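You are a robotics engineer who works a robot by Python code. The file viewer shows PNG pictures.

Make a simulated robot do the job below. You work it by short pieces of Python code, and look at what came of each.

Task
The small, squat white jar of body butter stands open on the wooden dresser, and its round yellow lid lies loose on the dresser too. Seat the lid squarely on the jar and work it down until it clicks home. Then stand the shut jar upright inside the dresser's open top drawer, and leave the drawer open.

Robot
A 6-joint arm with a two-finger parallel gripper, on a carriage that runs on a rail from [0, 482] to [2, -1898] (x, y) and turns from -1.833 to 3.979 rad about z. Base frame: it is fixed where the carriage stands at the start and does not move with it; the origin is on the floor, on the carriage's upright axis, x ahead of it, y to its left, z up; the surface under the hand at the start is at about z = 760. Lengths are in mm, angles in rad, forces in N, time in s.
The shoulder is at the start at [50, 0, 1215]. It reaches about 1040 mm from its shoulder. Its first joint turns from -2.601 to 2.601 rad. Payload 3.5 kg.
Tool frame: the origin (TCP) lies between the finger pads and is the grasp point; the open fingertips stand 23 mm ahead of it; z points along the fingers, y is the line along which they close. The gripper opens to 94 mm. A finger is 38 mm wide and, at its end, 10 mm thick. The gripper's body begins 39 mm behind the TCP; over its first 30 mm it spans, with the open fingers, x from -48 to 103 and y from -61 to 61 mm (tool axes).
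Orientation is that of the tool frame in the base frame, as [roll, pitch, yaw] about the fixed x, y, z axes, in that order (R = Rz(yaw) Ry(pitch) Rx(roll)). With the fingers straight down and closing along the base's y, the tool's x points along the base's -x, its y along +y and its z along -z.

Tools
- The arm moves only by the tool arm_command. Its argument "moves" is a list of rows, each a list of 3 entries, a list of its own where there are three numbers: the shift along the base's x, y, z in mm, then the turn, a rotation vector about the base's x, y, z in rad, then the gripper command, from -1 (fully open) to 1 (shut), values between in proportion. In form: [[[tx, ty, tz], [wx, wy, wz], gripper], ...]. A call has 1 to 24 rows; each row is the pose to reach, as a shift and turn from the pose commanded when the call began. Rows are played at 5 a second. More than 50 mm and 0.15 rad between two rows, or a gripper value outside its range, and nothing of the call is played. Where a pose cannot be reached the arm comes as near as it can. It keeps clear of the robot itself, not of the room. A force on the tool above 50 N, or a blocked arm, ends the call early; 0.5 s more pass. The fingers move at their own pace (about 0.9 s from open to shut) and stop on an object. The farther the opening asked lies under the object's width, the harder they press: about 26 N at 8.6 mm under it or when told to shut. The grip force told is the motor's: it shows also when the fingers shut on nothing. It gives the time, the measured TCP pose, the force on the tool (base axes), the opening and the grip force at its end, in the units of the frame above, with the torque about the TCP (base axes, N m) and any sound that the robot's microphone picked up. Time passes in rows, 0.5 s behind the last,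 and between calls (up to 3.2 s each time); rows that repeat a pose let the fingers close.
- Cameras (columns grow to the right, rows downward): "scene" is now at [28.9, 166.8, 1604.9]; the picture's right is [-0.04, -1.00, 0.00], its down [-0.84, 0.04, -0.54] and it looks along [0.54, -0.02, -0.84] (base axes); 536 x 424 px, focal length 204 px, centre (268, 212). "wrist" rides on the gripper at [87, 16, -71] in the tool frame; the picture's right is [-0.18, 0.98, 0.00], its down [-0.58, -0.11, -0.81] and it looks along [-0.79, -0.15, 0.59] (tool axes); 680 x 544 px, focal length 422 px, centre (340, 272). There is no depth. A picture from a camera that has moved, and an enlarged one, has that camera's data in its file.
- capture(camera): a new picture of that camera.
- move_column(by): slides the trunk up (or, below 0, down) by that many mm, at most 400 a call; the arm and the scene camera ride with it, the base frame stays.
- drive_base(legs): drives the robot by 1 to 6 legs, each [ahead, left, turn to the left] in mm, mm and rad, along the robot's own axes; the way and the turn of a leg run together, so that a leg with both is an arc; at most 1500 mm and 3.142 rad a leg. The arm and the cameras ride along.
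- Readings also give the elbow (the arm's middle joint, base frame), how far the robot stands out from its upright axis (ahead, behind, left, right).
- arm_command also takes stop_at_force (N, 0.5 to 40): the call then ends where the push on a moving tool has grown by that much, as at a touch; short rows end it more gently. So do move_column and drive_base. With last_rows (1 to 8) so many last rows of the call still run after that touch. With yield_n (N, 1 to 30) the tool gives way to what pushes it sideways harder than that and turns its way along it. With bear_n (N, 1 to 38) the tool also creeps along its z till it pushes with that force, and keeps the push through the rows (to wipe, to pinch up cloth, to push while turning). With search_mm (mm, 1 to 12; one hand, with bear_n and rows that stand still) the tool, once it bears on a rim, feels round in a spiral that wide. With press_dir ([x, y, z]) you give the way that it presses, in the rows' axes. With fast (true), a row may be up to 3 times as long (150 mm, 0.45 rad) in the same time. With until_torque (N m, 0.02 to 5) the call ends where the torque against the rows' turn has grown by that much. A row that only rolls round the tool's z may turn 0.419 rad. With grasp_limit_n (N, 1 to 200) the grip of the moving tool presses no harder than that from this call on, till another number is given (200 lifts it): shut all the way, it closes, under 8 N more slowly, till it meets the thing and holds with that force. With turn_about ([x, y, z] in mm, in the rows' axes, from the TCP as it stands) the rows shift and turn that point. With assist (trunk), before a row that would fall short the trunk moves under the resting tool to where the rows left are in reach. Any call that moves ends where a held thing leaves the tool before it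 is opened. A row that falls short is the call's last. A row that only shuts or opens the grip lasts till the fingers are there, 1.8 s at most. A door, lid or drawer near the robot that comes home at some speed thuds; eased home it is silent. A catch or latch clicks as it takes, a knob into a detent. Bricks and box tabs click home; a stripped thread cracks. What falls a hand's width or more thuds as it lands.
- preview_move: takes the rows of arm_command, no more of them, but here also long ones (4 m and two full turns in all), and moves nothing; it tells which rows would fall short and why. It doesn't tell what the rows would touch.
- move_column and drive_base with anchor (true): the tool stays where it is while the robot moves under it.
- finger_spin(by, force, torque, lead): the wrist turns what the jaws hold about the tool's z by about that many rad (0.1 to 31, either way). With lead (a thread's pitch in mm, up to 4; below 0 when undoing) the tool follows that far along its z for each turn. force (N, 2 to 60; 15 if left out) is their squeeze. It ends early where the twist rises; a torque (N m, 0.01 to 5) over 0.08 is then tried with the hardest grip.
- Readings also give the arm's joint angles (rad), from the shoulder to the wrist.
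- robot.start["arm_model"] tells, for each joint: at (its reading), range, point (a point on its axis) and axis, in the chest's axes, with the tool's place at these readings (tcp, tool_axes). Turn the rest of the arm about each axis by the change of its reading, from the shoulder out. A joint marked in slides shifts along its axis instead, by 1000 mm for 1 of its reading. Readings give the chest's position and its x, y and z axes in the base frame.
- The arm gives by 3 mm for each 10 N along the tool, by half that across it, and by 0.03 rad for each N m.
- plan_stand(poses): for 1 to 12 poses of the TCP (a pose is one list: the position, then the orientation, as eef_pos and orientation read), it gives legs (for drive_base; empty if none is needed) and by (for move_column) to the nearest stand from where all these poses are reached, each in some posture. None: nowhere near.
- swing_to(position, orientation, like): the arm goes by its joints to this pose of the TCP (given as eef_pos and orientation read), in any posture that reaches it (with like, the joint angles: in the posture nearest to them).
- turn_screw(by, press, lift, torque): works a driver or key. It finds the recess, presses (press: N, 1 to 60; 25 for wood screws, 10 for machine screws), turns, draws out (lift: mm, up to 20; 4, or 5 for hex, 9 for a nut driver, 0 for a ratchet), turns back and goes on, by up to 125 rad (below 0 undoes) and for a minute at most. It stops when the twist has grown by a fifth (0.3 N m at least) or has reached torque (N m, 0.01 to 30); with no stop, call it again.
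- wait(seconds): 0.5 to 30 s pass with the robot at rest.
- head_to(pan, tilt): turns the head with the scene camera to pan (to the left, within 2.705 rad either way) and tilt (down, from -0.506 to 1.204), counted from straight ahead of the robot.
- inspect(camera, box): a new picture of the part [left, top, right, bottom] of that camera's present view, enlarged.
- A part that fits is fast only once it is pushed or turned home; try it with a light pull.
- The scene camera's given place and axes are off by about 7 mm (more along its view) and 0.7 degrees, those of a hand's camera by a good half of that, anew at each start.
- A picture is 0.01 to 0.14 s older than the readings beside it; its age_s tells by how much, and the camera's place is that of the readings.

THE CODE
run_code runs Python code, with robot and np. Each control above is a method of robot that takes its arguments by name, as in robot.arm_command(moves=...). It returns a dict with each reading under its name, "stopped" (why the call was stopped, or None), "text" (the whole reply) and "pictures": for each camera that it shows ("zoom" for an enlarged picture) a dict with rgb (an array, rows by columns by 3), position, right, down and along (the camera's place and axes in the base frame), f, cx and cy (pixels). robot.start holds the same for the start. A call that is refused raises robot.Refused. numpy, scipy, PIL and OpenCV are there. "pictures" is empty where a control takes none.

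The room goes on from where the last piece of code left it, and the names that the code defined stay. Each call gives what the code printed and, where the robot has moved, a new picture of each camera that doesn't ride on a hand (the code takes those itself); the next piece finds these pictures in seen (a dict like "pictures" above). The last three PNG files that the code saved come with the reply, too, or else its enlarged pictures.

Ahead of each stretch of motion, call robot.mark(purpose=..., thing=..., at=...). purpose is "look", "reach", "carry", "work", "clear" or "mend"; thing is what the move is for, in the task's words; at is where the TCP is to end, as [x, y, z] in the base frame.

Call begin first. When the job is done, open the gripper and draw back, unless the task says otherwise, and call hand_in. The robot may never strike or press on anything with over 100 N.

Request:
begin()

```text
The code runs in /workdir/runs/start0.
time: 0.0
eef_pos: [539.2, 58.6, 1042.7]
orientation: [3.141, 0.001, -3.141]
wrist_force: [-0.2, 0.2, 0.0]
moment: [0.02, -0.02, -0.01]
finger_gap: 94.2
grasp_force: 0.0
joint angles: [-0.12, 0.0, 0.054, 0.038, 0.0, -1.571, 0.12]
elbow: [440.4, 45.8, 1214.4]
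trunk travel left (down, up): [-740.0, 230.0]
robot x, y, heading: [1.4, -1.8, -0.001]
stands out: [588.0, 287.0, 692.0, 2108.0]
chest position: [-0.7, 0.9, 1214.6]
chest axes: [[1.0, 0.0, 0.0], [0.0, 1.0, 0.0], [0.0, 0.0, 1.0]]
head pan, tilt: [-0.044, 1.002]
at 0 s; pictures: scene
```

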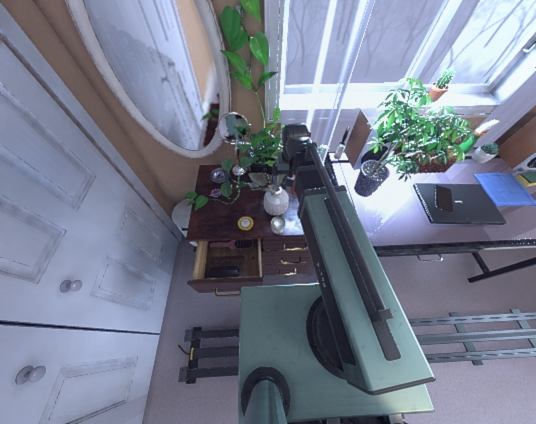

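```python
print(robot.start.keys())
print(robot.start['arm_model'])
from PIL import Image
r=robot.inspect(camera="scene",box=[170,150,330,300])
print(r['text'])
z=r['pictures']['zoom']; print({k:v for k,v in z.items() if k!='rgb'}, z['rgb'].shape)
Image.fromarray(z['rgb']).save('a.png')
r=robot.inspect(camera="scene",box=[220,185,300,245])
z2=r['pictures']['zoom']; print({k:v for k,v in z2.items() if k!='rgb'}, z2['rgb'].shape)
Image.fromarray(z2['rgb']).save('b.png')
r=robot.capture(camera="wrist")
w=r['pictures']['wrist']; print({k:v for k,v in w.items() if k!='rgb'})
Image.fromarray(w['rgb']).save('c.png')
```

```text
dict_keys(['stopped', 'text', 'time', 'eef_pos', 'orientation', 'wrist_force', 'moment', 'finger_gap', 'grasp_force', 'joint angles', 'elbow', 'trunk travel left (down, up)', 'robot x, y, heading', 'stands out', 'chest position', 'chest axes', 'head pan, tilt', 'pictures', 'arm_model'])
{'at': [-0.11973, 0.0, 0.05428, 0.03892, 0.0, -1.5708, 0.11973], 'range': [[-2.56563, 2.56563], [0.0, 0.0], [0.0, 0.24435], [0.0, 0.24435], [-2.86234, 2.86234], [-2.00713, 2.00713], [-3.00197, 3.00197]], 'point': [[50.0, 0.0, -110.0], [50.0, 0.0, 0.0], [382.0, 39.9, 0.0], [440.4, 47.0, 0.0], [440.4, 47.0, 0.0], [539.7, 58.9, 0.0], [539.7, 58.9, -65.0]], 'axis': [[0.0, 0.0, -1.0], [0.0, 0.0, 0.0], [0.9928, 0.1195, 0.0], [0.9928, 0.1195, 0.0], [0.9928, 0.1195, 0.0], [0.1195, -0.9928, 0.0001], [0.0, -0.0001, -1.0]], 'slides': [False, False, True, True, False, False, False], 'tcp': [539.7, 58.9, -172.0], 'tool_axes': [[-1.0, 0.0, 0.0], [0.0, 1.0, -0.0001], [0.0, -0.0001, -1.0]]}
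2.83 times; it has an f, cx and cy of its own
{'position': array([  28.9,  166.8, 1604.9]), 'right': array([-0.0436, -0.999 ,  0.    ]), 'down': array([-0.8416,  0.0367, -0.5389]), 'along': array([ 0.5383, -0.0235, -0.8424]), 'f': 576.2, 'cx': 318.9, 'cy': 175.3, 'age_s': 0.028} (424, 536, 3)
{'position': array([  28.9,  166.8, 1604.9]), 'right': array([-0.0436, -0.999 ,  0.    ]), 'down': array([-0.8416,  0.0367, -0.5389]), 'along': array([ 0.5383, -0.0235, -0.8424]), 'f': 1365.7, 'cx': 321.6, 'cy': 191.9, 'age_s': 0.028} (424, 536, 3)
{'position': array([ 452.3,   75.5, 1113.8]), 'right': array([ 0.185 ,  0.9827, -0.0024]), 'down': array([ 0.582 , -0.1077,  0.806 ]), 'along': array([ 0.7918, -0.1505, -0.5919]), 'f': 422.5, 'cx': 340.0, 'cy': 272.0, 'age_s': 0.047}
at 0 s; pictures: a.png, b.png, c.png
```

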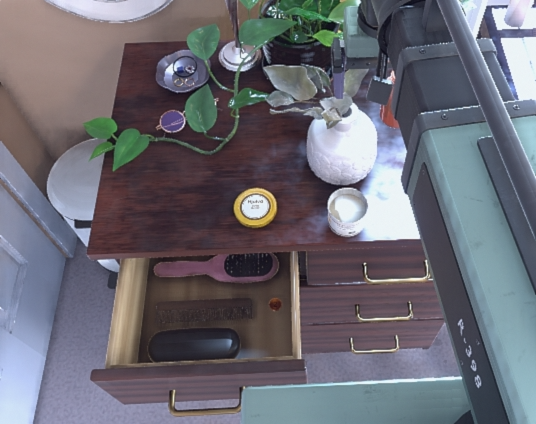

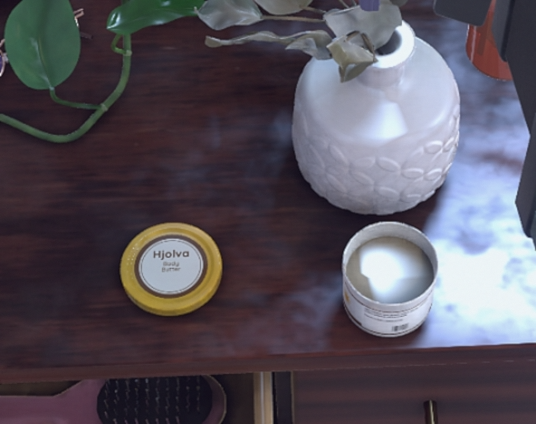

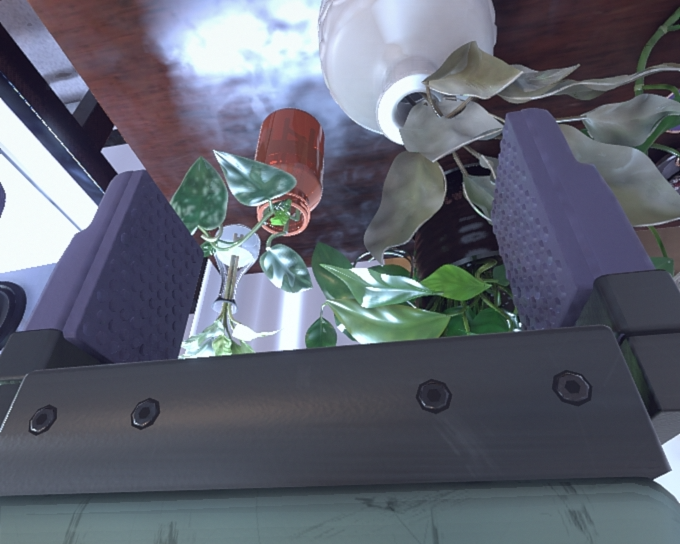

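```python
def ray(c,u,v):
    d=np.array(c['along'])+np.array(c['right'])*(u-c['cx'])/c['f']+np.array(c['down'])*(v-c['cy'])/c['f']
    return np.array(c['position']),d/np.linalg.norm(d)
def bp(c,u,v,z):
    p,d=ray(c,u,v); return p+d*(z-p[2])/d[2]
def proj(c,P):
    d=np.array(P)-np.array(c['position']); a=d@c['along']
    return np.stack([c['cx']+c['f']*(d@c['right'])/a, c['cy']+c['f']*(d@c['down'])/a],-1)
np.set_printoptions(precision=1,suppress=True)
print('lid',bp(z2,171,265,774), bp(z2,120,267,770),bp(z2,222,267,770))
print('jar top',bp(z2,390,264,805), bp(z2,343,264,805),bp(z2,438,264,805),'bottom front',bp(z2,388,337,760))
print('vase',bp(z2,380,213,760),bp(z2,293,125,820),bp(z2,461,125,820))
for n,p in dict(fl=(88,253),fr=(420,239),bl=(124,43)).items(): print(n,bp(z,*p,760))
for n,p in dict(dfl=(91,373),dfr=(305,362),il=(108,366),ir=(300,358)).items(): print(n,bp(z,*p,730))
print(robot.start['text'])
zs={}
for n,b in dict(lid=[231,212,261,236],jar=[262,212,294,238],drawer=[184,230,274,300]).items():
    zs[n]=robot.inspect(camera="scene",box=b)['pictures']['zoom']
    Image.fromarray(zs[n]['rgb']).resize((1072,848),Image.LANCZOS).save(n+'.png')
```

```text
lid [503.9 251.3 774. ] [506.1 287.4 770. ] [503. 216. 770.]
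jar top [480.5 101.  805. ] [481.9 132.6 805. ] [479.1  68.8 805. ] bottom front [448.5 102.8 760. ]
vase [548.7 101.6 760. ] [587.2 162.6 820. ] [582.1  44.4 820. ]
fl [437.3 519.3 760. ]
fr [438.8 -15.6 760. ]
bl [906.3 526.5 760. ]
dfl [256.1 494.  730. ]
dfr [258.3 177.5 730. ]
il [265.2 470.5 730. ]
ir [264.5 184.9 730. ]
time: 0.0
eef_pos: [539.2, 58.6, 1042.7]
orientation: [3.141, 0.001, -3.141]
wrist_force: [-0.2, 0.2, 0.0]
moment: [0.02, -0.02, -0.01]
finger_gap: 94.2
grasp_force: 0.0
joint angles: [-0.12, 0.0, 0.054, 0.038, 0.0, -1.571, 0.12]
elbow: [440.4, 45.8, 1214.4]
trunk travel left (down, up): [-740.0, 230.0]
robot x, y, heading: [1.4, -1.8, -0.001]
stands out: [588.0, 287.0, 692.0, 2108.0]
chest position: [-0.7, 0.9, 1214.6]
chest axes: [[1.0, 0.0, 0.0], [0.0, 1.0, 0.0], [0.0, 0.0, 1.0]]
head pan, tilt: [-0.044, 1.002]
at 0 s; pictures: lid.png, jar.png, drawer.png
```

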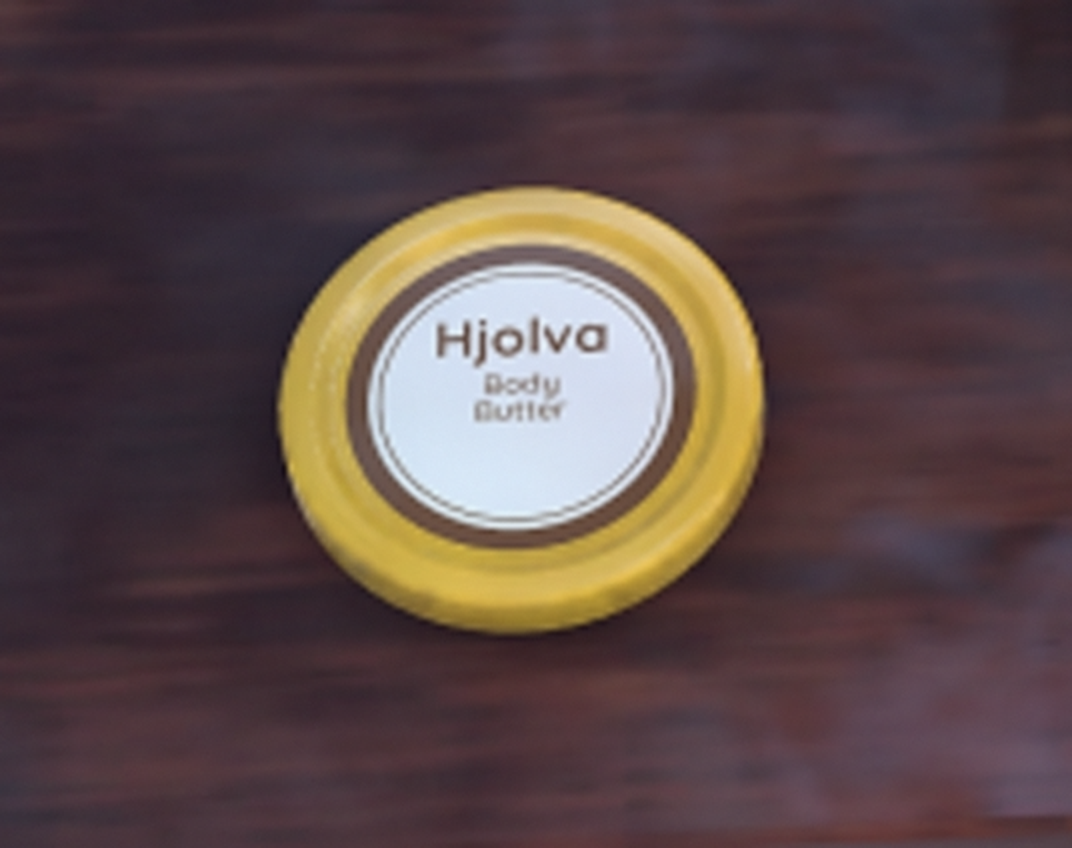

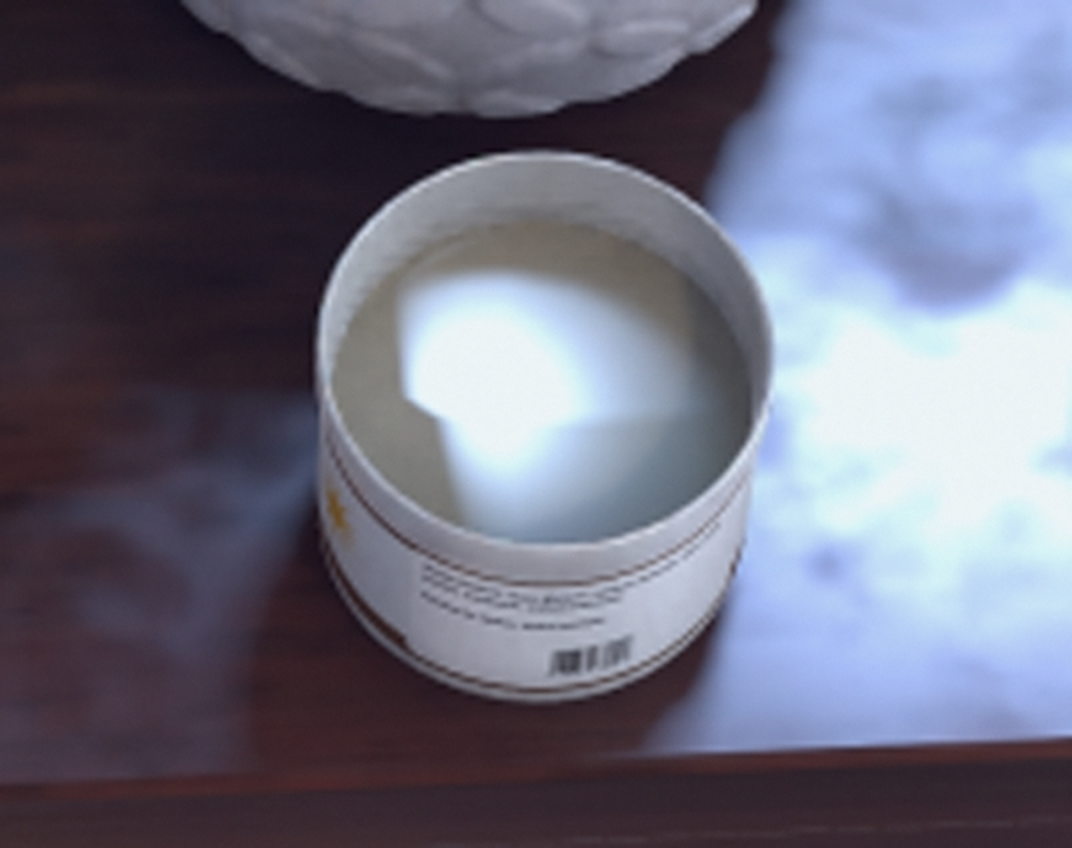

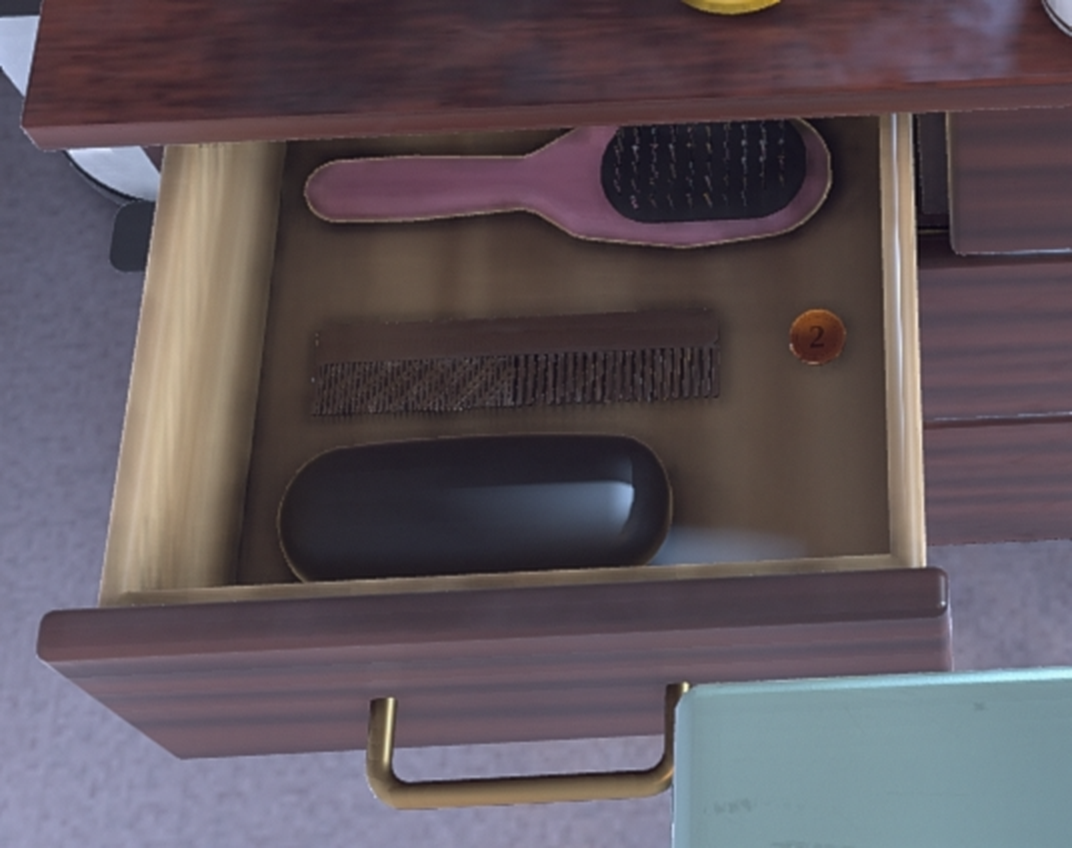

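```python
D=zs['drawer']
def d2(u,v,zz): return bp(D,u/2,v/2,zz)
for zt in (720,730):
  print('zt',zt,'left wall inner top',d2(185,146,zt),d2(122,595,zt),'right inner top',d2(893,116,zt),d2(903,553,zt),'front inner top',d2(500,574,zt))
for zf in (620,630,640,650,660):
  print(zf,'floor left',d2(286,143,zf),d2(238,585,zf),'right',d2(879,118,zf),d2(890,553,zf),'coin',d2(818,336,zf),'case r',d2(672,505,zf+15),'comb',d2(719,399,zf))
for n,b in dict(hand=[255,110,345,230],vase=[240,150,310,220]).items():
    zs[n]=robot.inspect(camera="scene",box=b)['pictures']['zoom']
    Image.fromarray(zs[n]['rgb']).resize((1072,848),Image.LANCZOS).save(n+'.png')
zs['wv']=robot.inspect(camera="wrist",box=[300,0,680,300])['pictures']['zoom']
print(zs['wv']['rgb'].shape)
Image.fromarray(zs['wv']['rgb']).resize((1360,1088),Image.LANCZOS).save('wv.png')
```

```text
zt 720 left wall inner top [442.6 471.9 720. ] [268.2 470.4 720. ] right inner top [443.4 191.6 720. ] [270.9 191.4 720. ] front inner top [269.8 336.1 720. ]
zt 730 left wall inner top [437.9 468.4 730. ] [265.5 467.  730. ] right inner top [438.7 191.4 730. ] [268.2 191.2 730. ] front inner top [267.  334.1 730. ]
620 floor left [488.9 462.1 620. ] [297.2 459.2 620. ] right [489.5 200.7 620. ] [298.5 199.4 620. ] coin [390.2 228.  620. ] case r [317.1 285.5 635. ] comb [364.8 269.2 620. ]
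630 floor left [484.2 459.1 630. ] [294.5 456.2 630. ] right [484.9 200.3 630. ] [295.7 199.1 630. ] coin [386.6 227.4 630. ] case r [314.2 284.3 645. ] comb [361.4 268.1 630. ]
640 floor left [479.5 456.1 640. ] [291.7 453.2 640. ] right [480.2 200.  640. ] [293.  198.8 640. ] coin [382.9 226.8 640. ] case r [311.2 283.1 655. ] comb [358.  267.1 640. ]
650 floor left [474.9 453.1 650. ] [289.  450.3 650. ] right [475.5 199.6 650. ] [290.3 198.4 650. ] coin [379.2 226.1 650. ] case r [308.2 281.9 665. ] comb [354.6 266.  650. ]
660 floor left [470.2 450.1 660. ] [286.3 447.3 660. ] right [470.8 199.3 660. ] [287.5 198.1 660. ] coin [375.5 225.5 660. ] case r [305.2 280.6 675. ] comb [351.2 265.  660. ]
(544, 680, 3)
at 0 s; pictures: hand.png, vase.png, wv.png
```

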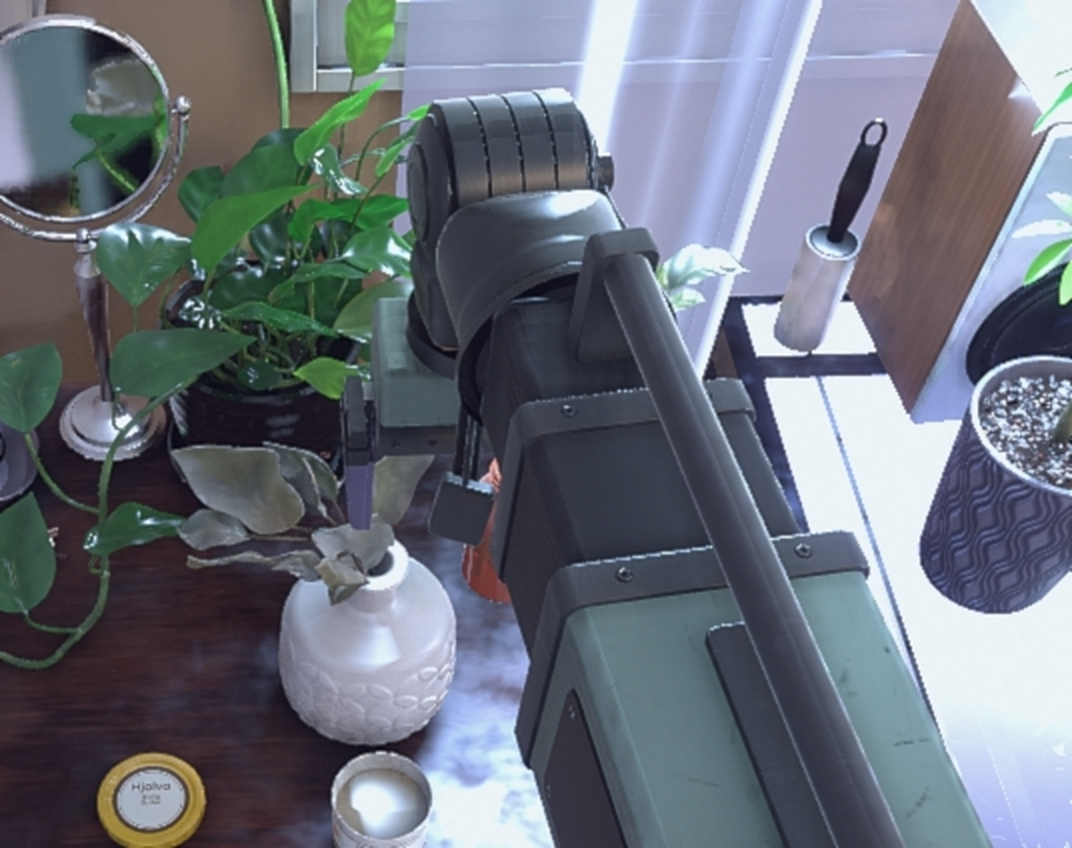

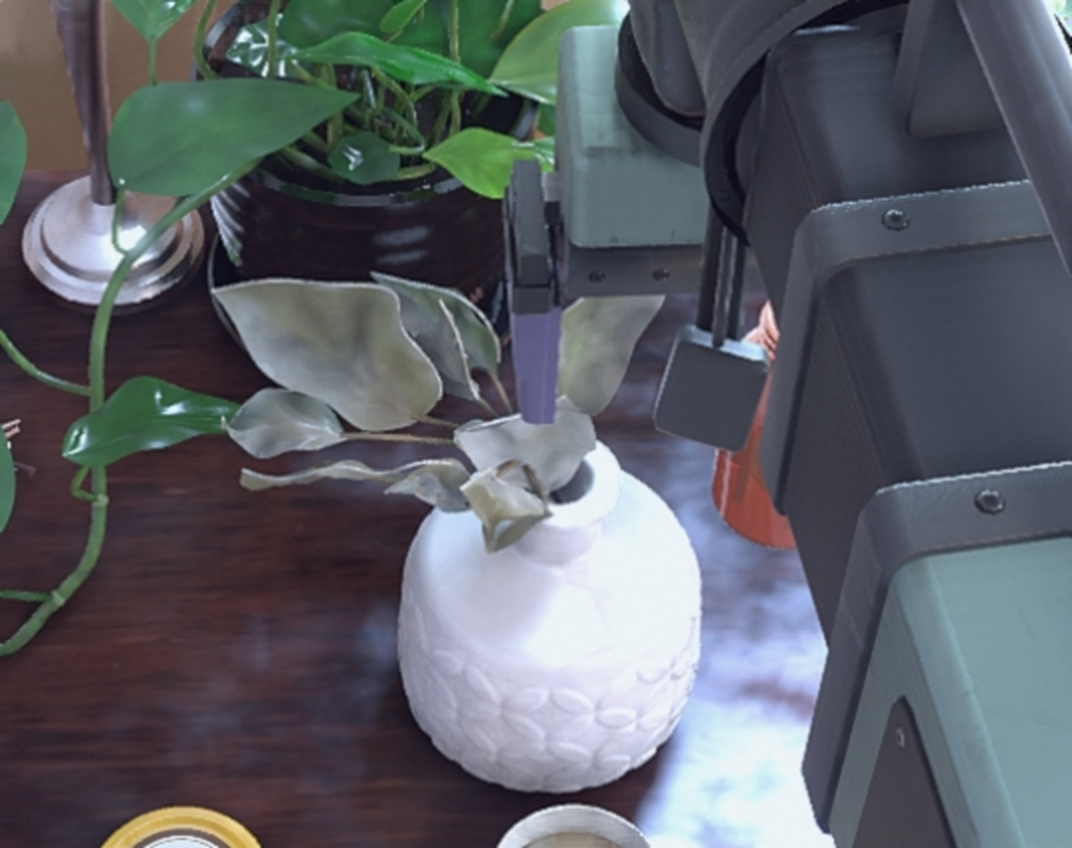

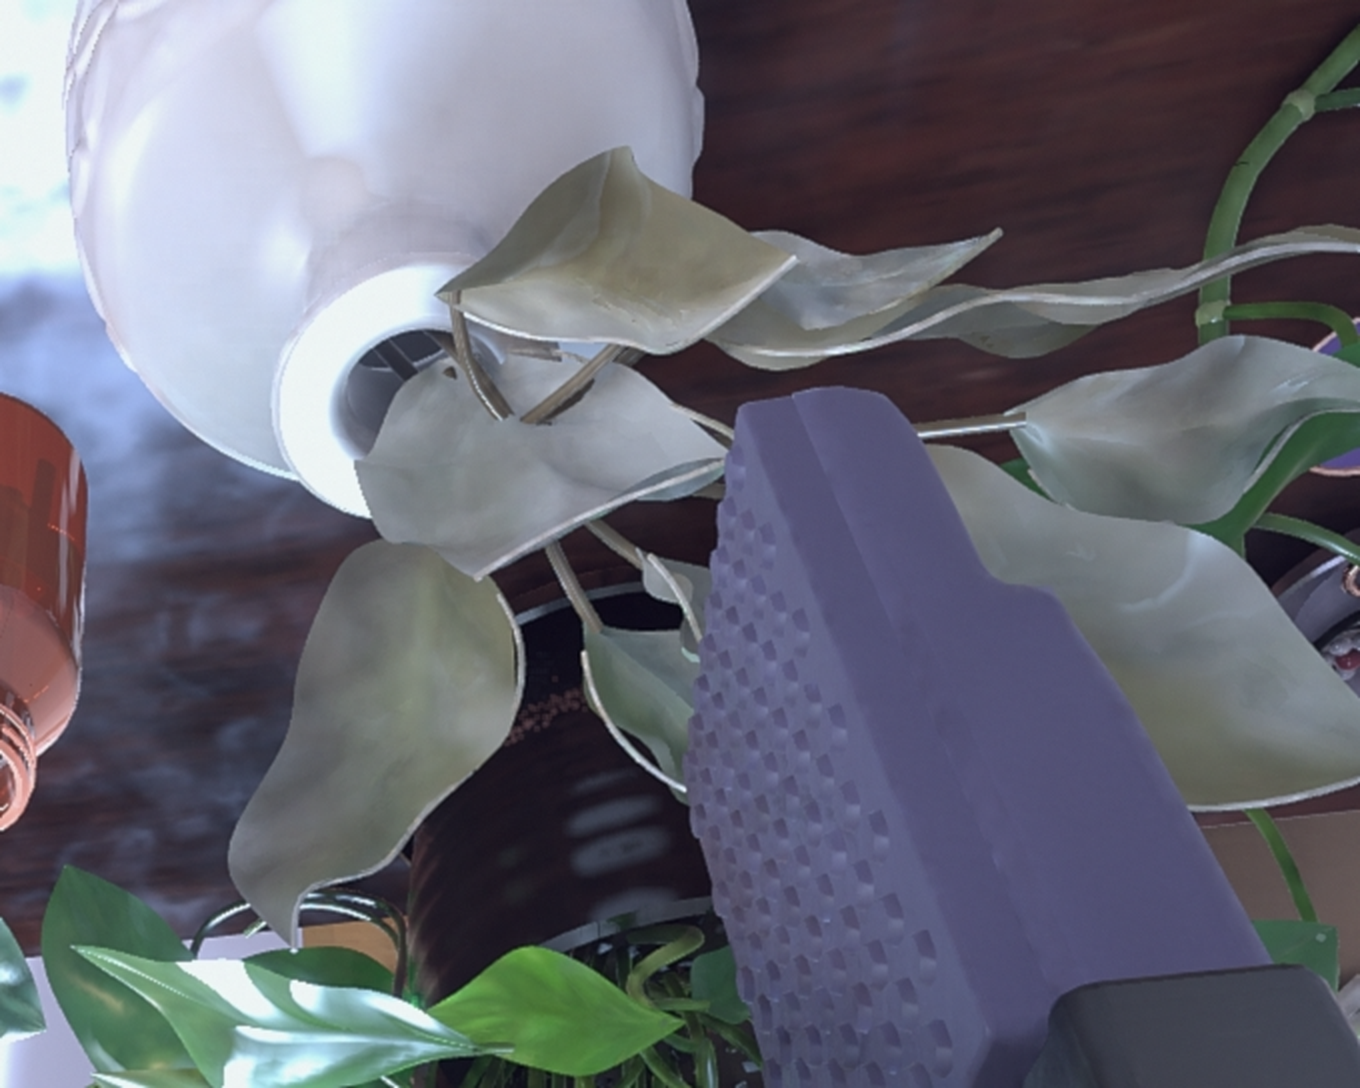

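```python
def tri(obs):
    A=np.zeros((3,3));b=np.zeros(3);rs=[]
    for c,u,v in obs:
        p,d=ray(c,u,v);M=np.eye(3)-np.outer(d,d);A+=M;b+=M@p;rs.append((p,M))
    X=np.linalg.solve(A,b)
    return X,[round(float(np.linalg.norm(M@(X-p))),1) for p,M in rs]
V=zs['vase'];W=zs['wv']
for n,a,b in [('mouth',(560,478),(420,392)),('leaf c1',(488,552),(625,148)),('leaf c2',(462,488),(795,258)),('leaf base',(552,514),(437,294)),('small tip',(385,491),(1000,232)),('leaf base2',(345,437),(1015,422)),('top leaf',(563,397),(478,578)),('top leaf l',(455,433),(725,462)),('vine',(60,600),(1300,102))]:
    print(n,tri([(V,a[0]/2,a[1]/2),(W,b[0]/2,b[1]/2)]))
for zz in (900,930,960): print('long leaf tip',bp(V,242/2,480/2,zz))
print(robot.preview_move(moves=[[[-40,195,-150],[0,0,0],-1],[[-36,193,-258],[0,0,0],-1],[[-59,42,-200],[0,0,0],-1],[[-210,180,-200],[0,0,0],-1]])['text'])
```

```text
mouth (array([624.7,  97.2, 859.9]), [3.0, 3.0])
leaf c1 (array([575.7, 127.7, 879.6]), [2.8, 2.8])
leaf c2 (array([568.7, 138.7, 927.1]), [1.9, 1.9])
leaf base (array([603. , 101.1, 865.2]), [3.6, 3.6])
small tip (array([573.1, 165.8, 921.5]), [1.7, 1.7])
leaf base2 (array([609.9, 180.1, 910.1]), [0.0, 0.0])
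top leaf (array([624.9,  99.6, 910.4]), [0.2, 0.2])
top leaf l (array([614.6, 139.7, 903.9]), [0.6, 0.6])
vine (array([661.6, 307.2, 745.1]), [0.9, 0.9])
long leaf tip [599.8 218.2 900. ]
long leaf tip [575.5 216.  930. ]
long leaf tip [551.2 213.8 960. ]
would fall short: row 1, 2, 3, 4 (row 1: the arm can't take that pose from this posture; short by 248.0 mm and 0.0 rad; no clear posture reaches the last pose from here; with assist the robot looks for a place from which the rows are in reach)
at 0 s; pictures: scene
```

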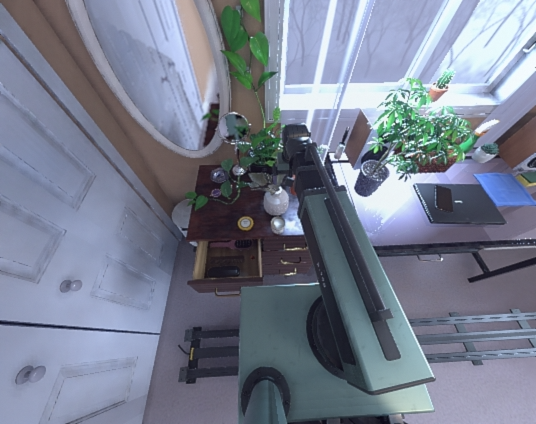

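```python
for m in ([-40,195,0],[-40,195,-10],[-40,195,-20],[-40,195,-30],[-40,195,-45],[-40,195,-60],[-40,195,-100],[0,0,-30],[0,0,-60],[0,0,30],[0,0,60],[-210,180,0],[-90,40,0],[-110,40,0]):
    print(m,robot.preview_move(moves=[[m,[0,0,0],-1]])['text'])
o=[np.pi,0,np.pi]
print(robot.plan_stand(poses=[[503,251,785]+o,[481,101,820]+o]))
print(robot.plan_stand(poses=[[330,240,680]+o]))
```

```text
[-40, 195, 0] every row is in reach
[-40, 195, -10] would fall short: row 1 (row 1: the arm can't take that pose from this posture; short by 137.0 mm and 0.0 rad; no clear posture reaches the last pose from here; with assist the robot looks for a place from which the rows are in reach)
[-40, 195, -20] would fall short: row 1 (row 1: the arm can't take that pose from this posture; short by 170.0 mm and 0.0 rad; no clear posture reaches the last pose from here; with assist the robot looks for a place from which the rows are in reach)
[-40, 195, -30] would fall short: row 1 (row 1: the arm can't take that pose from this posture; short by 190.0 mm and 0.0 rad; no clear posture reaches the last pose from here; with assist the robot looks for a place from which the rows are in reach)
[-40, 195, -45] would fall short: row 1 (row 1: the arm can't take that pose from this posture; short by 194.0 mm and 0.0 rad; no clear posture reaches the last pose from here; with assist the robot looks for a place from which the rows are in reach)
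[-40, 195, -60] would fall short: row 1 (row 1: the arm can't take that pose from this posture; short by 203.0 mm and 0.0 rad; no clear posture reaches the last pose from here; with assist the robot looks for a place from which the rows are in reach)
[-40, 195, -100] would fall short: row 1 (row 1: the arm can't take that pose from this posture; short by 220.0 mm and 0.0 rad; the last pose is in reach with the trunk moved by -100.0 mm; with assist the robot looks for a place from which the rows are in reach)
[0, 0, -30] would fall short: row 1 (row 1: the arm can't take that pose from this posture; short by 29.0 mm and 0.0 rad; no clear posture reaches the last pose from here; with assist the robot looks for a place from which the rows are in reach)
[0, 0, -60] would fall short: row 1 (row 1: the arm can't take that pose from this posture; short by 59.0 mm and 0.0 rad; no clear posture reaches the last pose from here; with assist the robot looks for a place from which the rows are in reach)
[0, 0, 30] would fall short: row 1 (row 1: the arm can't take that pose from this posture; short by 31.0 mm and 0.0 rad; no clear posture reaches the last pose from here; with assist the robot looks for a place from which the rows are in reach)
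[0, 0, 60] would fall short: row 1 (row 1: the arm can't take that pose from this posture; short by 61.0 mm and 0.0 rad; no clear posture reaches the last pose from here; with assist the robot looks for a place from which the rows are in reach)
[-210, 180, 0] would fall short: row 1 (row 1: joint 2, 3 at its end (1 is at the shoulder); short by 128.0 mm and 0.0 rad; no clear posture reaches the last pose from here; with assist the robot looks for a place from which the rows are in reach)
[-90, 40, 0] every row is in reach
[-110, 40, 0] would fall short: row 1 (row 1: joint 2, 3 at its end (1 is at the shoulder); short by 17.0 mm and 0.0 rad; no clear posture reaches the last pose from here; with assist the robot looks for a place from which the rows are in reach)
{'stopped': None, 'text': 'legs: None\nby: None', 'legs': None, 'by': None, 'pictures': {}}
{'stopped': None, 'text': 'legs: None\nby: None', 'legs': None, 'by': None, 'pictures': {}}
at 0 s; pictures: scene
```

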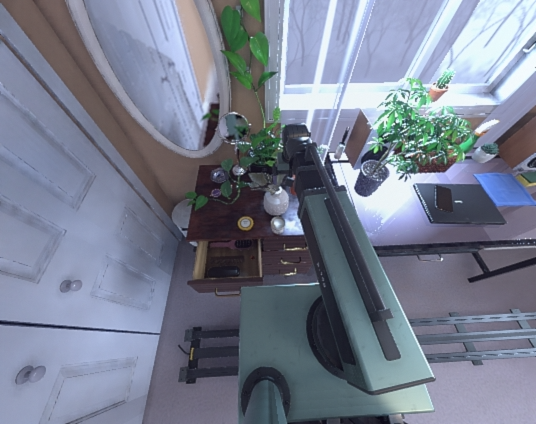

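```python
from scipy.spatial.transform import Rotation as Rot
def rows(d,w=(0,0,0),g=-1,n=None,g0=None):
    d=np.array(d,float);w=np.array(w,float)
    if n is None: n=int(max(2,np.ceil(np.linalg.norm(d)*1.5/40),np.ceil(np.linalg.norm(w)*1.5/0.13)))
    out=[]
    for i in range(1,n+1):
        t=i/n;s=3*t*t-2*t**3
        out.append([(d*s).tolist(),(w*s).tolist(),float(g if g0 is None else g0+(g-g0)*s)])
    return out
def shot(cam,name,box=None,scale=2):
    p=robot.capture(camera=cam)['pictures'][cam] if box is None else robot.inspect(camera=cam,box=[int(round(x)) for x in box])['pictures']['zoom']
    zs[name]=p
    h,w_=p['rgb'].shape[:2]
    Image.fromarray(p['rgb']).resize((w_*scale,h*scale),Image.LANCZOS).save(name+'.png')
    return p
robot.mark(purpose="reach",thing="yellow lid",at=[503,251,785])
r=robot.arm_command(moves=rows([503-539.2,251-58.6,0]))
print(r['text'])
shot('wrist','w1');shot('scene','s1',[170,130,330,300]);
```

```text
time: 2.1
eef_pos: [505.7, 252.1, 1043.6]
orientation: [-3.141, 0.001, -3.141]
wrist_force: [-0.6, 0.1, -0.1]
moment: [0.0, 0.03, 0.0]
finger_gap: 94.2
grasp_force: 0.0
joint angles: [-0.504, 0.0, 0.068, 0.052, -0.002, -1.571, 0.504]
elbow: [417.6, 204.3, 1212.7]
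joints allow a turn about the tool's z of: [2.443, -3.491]
trunk travel left (down, up): [-740.0, 230.0]
robot x, y, heading: [1.4, -1.8, -0.001]
stands out: [555.0, 287.0, 692.0, 2108.0]
chest position: [-0.7, 0.9, 1214.6]
chest axes: [[1.0, 0.0, 0.0], [0.0, 1.0, 0.0], [0.0, 0.0, 1.0]]
head pan, tilt: [-0.044, 1.002]
at 2 s; pictures: scene, w1.png, s1.png
```

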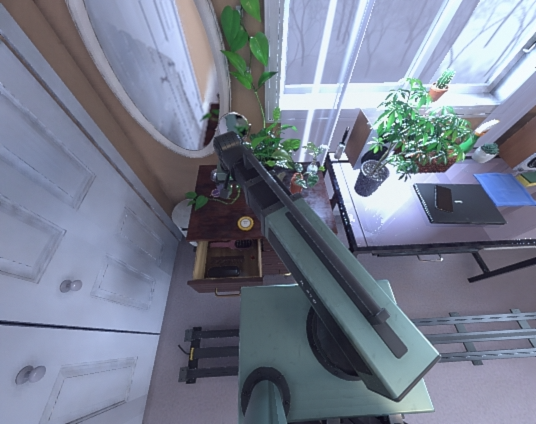

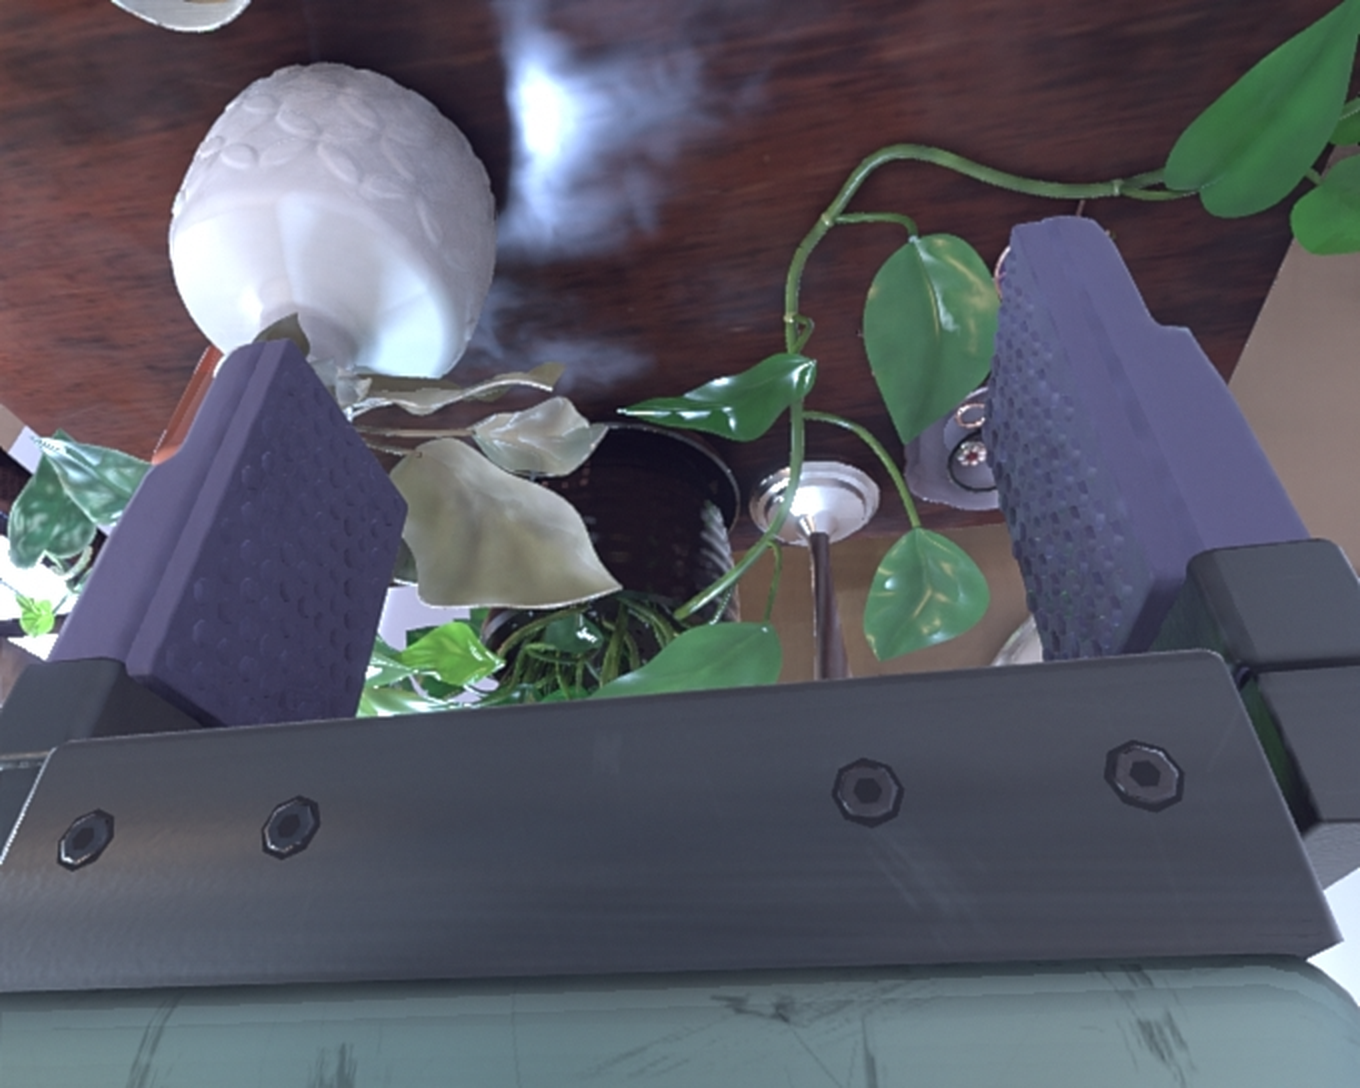

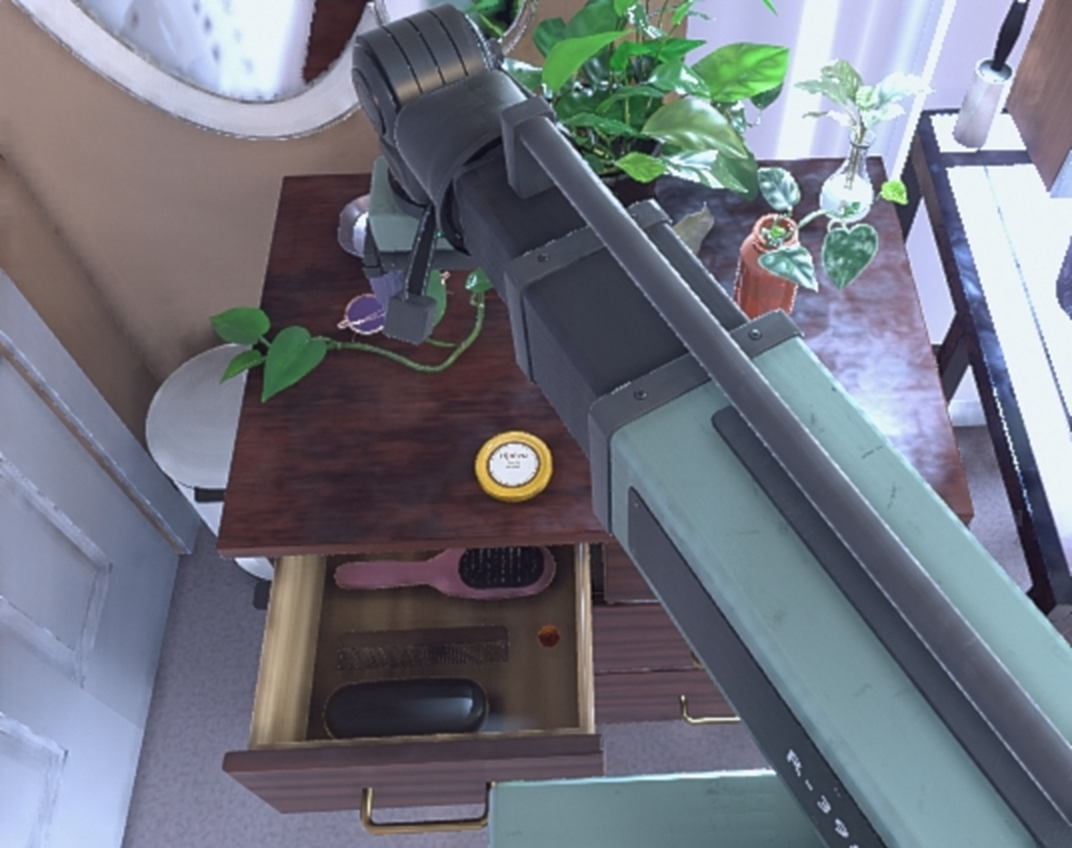

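```python
W1=zs['w1']
print('long tip',tri([(V,242/2,472/2),(W1,555/2,392/2)]), tri([(V,245/2,489/2),(W1,562/2,364/2)]))
print('leaf2 tip',tri([(V,222/2,425/2),(W1,607/2,427/2)]))
print('big tip',tri([(V,212/2,292/2),(W1,621/2,588/2)]))
print('c1',tri([(W,625/2,148/2),(W1,296/2,314/2)]))
print('base2',tri([(W,1015/2,422/2),(W1,472/2,431/2)]))
print('vine',tri([(W,1300/2,102/2),(W1,828/2,220/2)]),tri([(W,1212/2,315/2),(W1,791/2,318/2)]))
print('green body',[bp(V,u/2,v/2,zz) for u,v,zz in [(565,28,1140),(570,150,1140),(575,245,1100),(560,295,1082)]])
```

```text
long tip (array([548.5, 213.3, 968.2]), [0.4, 0.4]) (array([551.1, 213.2, 955.8]), [0.3, 0.3])
leaf2 tip (array([572.4, 220. , 960.7]), [1.8, 1.8])
big tip (array([602. , 219.5, 992.4]), [3.4, 3.4])
c1 (array([561.2, 120.7, 903.4]), [0.2, 0.2])
base2 (array([593.5, 169.2, 931.2]), [0.1, 0.1])
vine (array([647.8, 291.8, 769.4]), [0.8, 0.8]) (array([673.5, 270.7, 802.1]), [0.3, 0.3])
green body [array([ 560.4,  112.3, 1140. ]), array([ 513.3,  114.2, 1140. ]), array([ 517.7,  110.9, 1100. ]), array([ 515.8,  114.5, 1082. ])]
at 2 s; pictures: none, as the robot has not moved
```

```python
import cv2
print('screws',tri([(V,597/2,276/2),(w,571.5,387.5)]),tri([(V,661/2,274/2),(w,433.5,395)]))
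p=shot('scene','h2',[205,125,265,205])
def overlay(name,curves,out=None,scale=2,src=None):
    c=zs[name] if src is None else src
    h,w_=c['rgb'].shape[:2]
    im=np.array(Image.fromarray(c['rgb']).resize((w_*scale,h*scale),Image.LANCZOS))
    for P,col in curves:
        q=proj(c,np.array(P))*scale
        cv2.polylines(im,[np.round((q-0.5)*16).astype(np.int32)],True,col,1,cv2.LINE_AA,4)
    Image.fromarray(im).save((out or name+'_o')+'.png')
def circ(c,r,e1=(1,0,0),e2=(0,1,0),n=72):
    t=np.linspace(0,2*np.pi,n,endpoint=False)[:,None]
    return np.array(c)+r*np.cos(t)*np.array(e1)+r*np.sin(t)*np.array(e2)
def rect(c,hx,hy): return np.array(c)+np.array([[-hx,-hy,0],[hx,-hy,0],[hx,hy,0],[-hx,hy,0]])
a=np.array([np.cos(.504),np.sin(.504),0]);l=np.array([-a[1],a[0],0]);C=np.array([505.7,252.1,1215])
overlay('h2',[(circ(C+35*l,35,a,(0,0,1)),(255,0,0)),(circ(C-35*l,35,a,(0,0,1)),(255,0,0)),(rect([505.7,252.1,1135],26,50),(255,255,0))])
for P,px in [((647.8,291.8,769.4),(60,600)),((593.5,169.2,931.2),(345,437)),((561.2,120.7,903.4),(488,552))]:
    print(P,bp(V,px[0]/2,px[1]/2,P[2]))
```

```text
screws (array([ 520.2,  101.5, 1087.6]), [3.2, 3.2]) (array([ 517.6,   81.9, 1089.1]), [4.3, 4.3])
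(647.8, 291.8, 769.4) [644.8 303.6 769.4]
(593.5, 169.2, 931.2) [592.3 179.7 931.2]
(561.2, 120.7, 903.4) [560.5 130.5 903.4]
at 2 s; pictures: h2.png, h2_o.png
```

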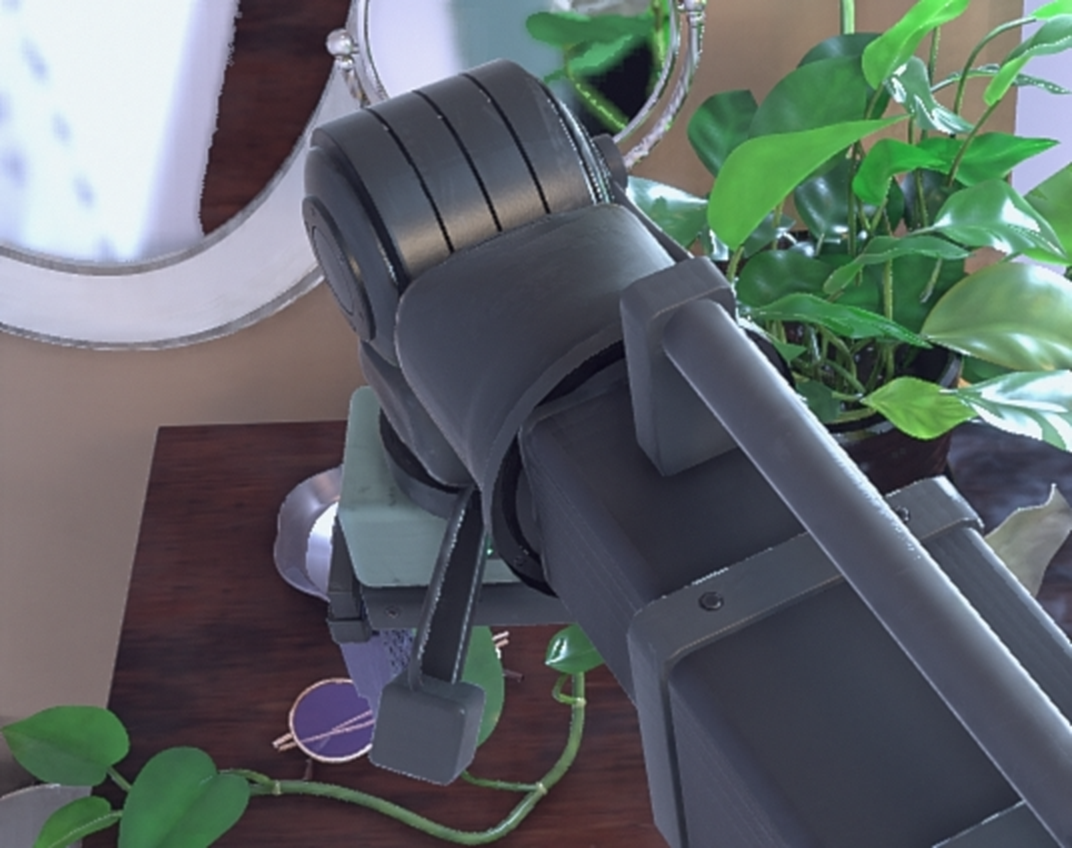

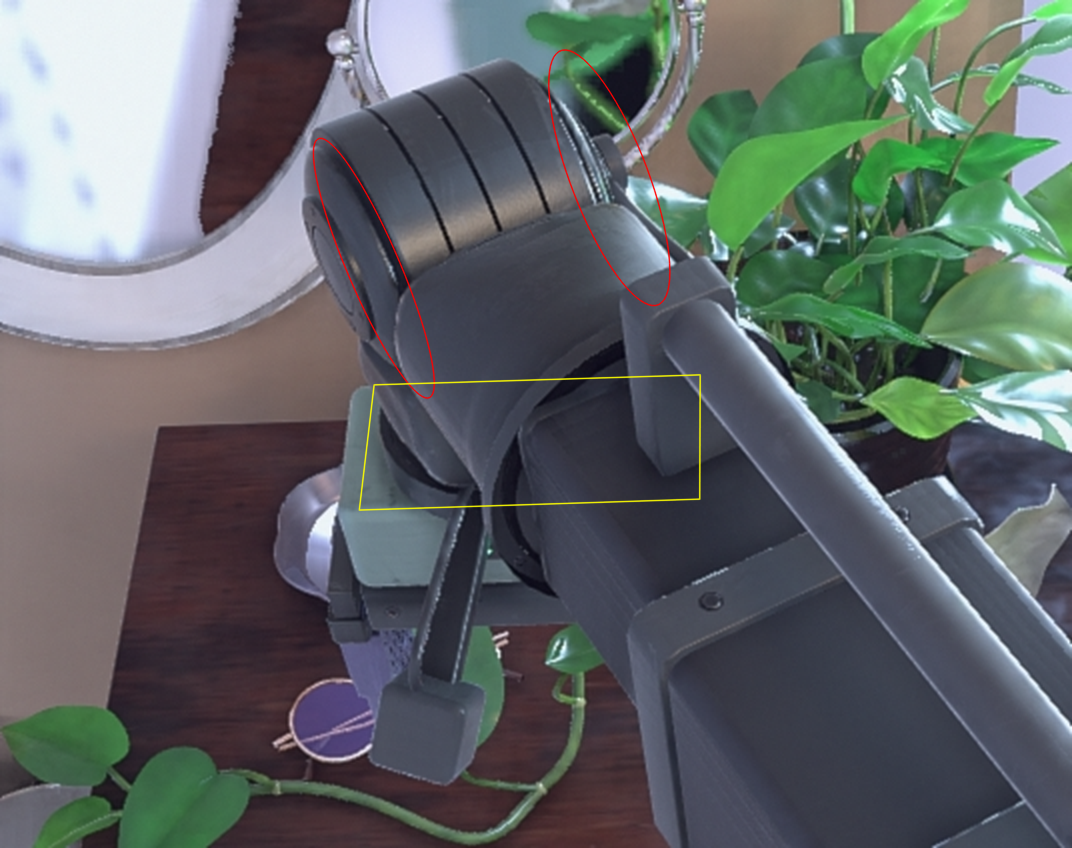

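```python
r=robot.move_column(by=-213)
print(r['text'])
shot('wrist','w2');shot('scene','s2',[160,150,310,290]);
```

```text
time: 5.1
eef_pos: [505.5, 250.6, 830.9]
orientation: [3.141, 0.001, -3.141]
wrist_force: [1.0, 0.2, 0.8]
moment: [0.01, -0.05, 0.03]
finger_gap: 94.2
grasp_force: 0.0
joint angles: [-0.504, 0.0, 0.066, 0.052, 0.0, -1.571, 0.504]
elbow: [418.6, 201.8, 1003.0]
trunk travel left (down, up): [-527.0, 443.0]
robot x, y, heading: [1.4, -1.8, -0.001]
stands out: [555.0, 287.0, 692.0, 2108.0]
chest position: [0.7, 0.1, 1002.0]
chest axes: [[1.0, 0.0, 0.0], [0.0, 1.0, 0.0], [0.0, 0.0, 1.0]]
head pan, tilt: [-0.044, 1.002]
at 5 s; pictures: scene, w2.png, s2.png
```

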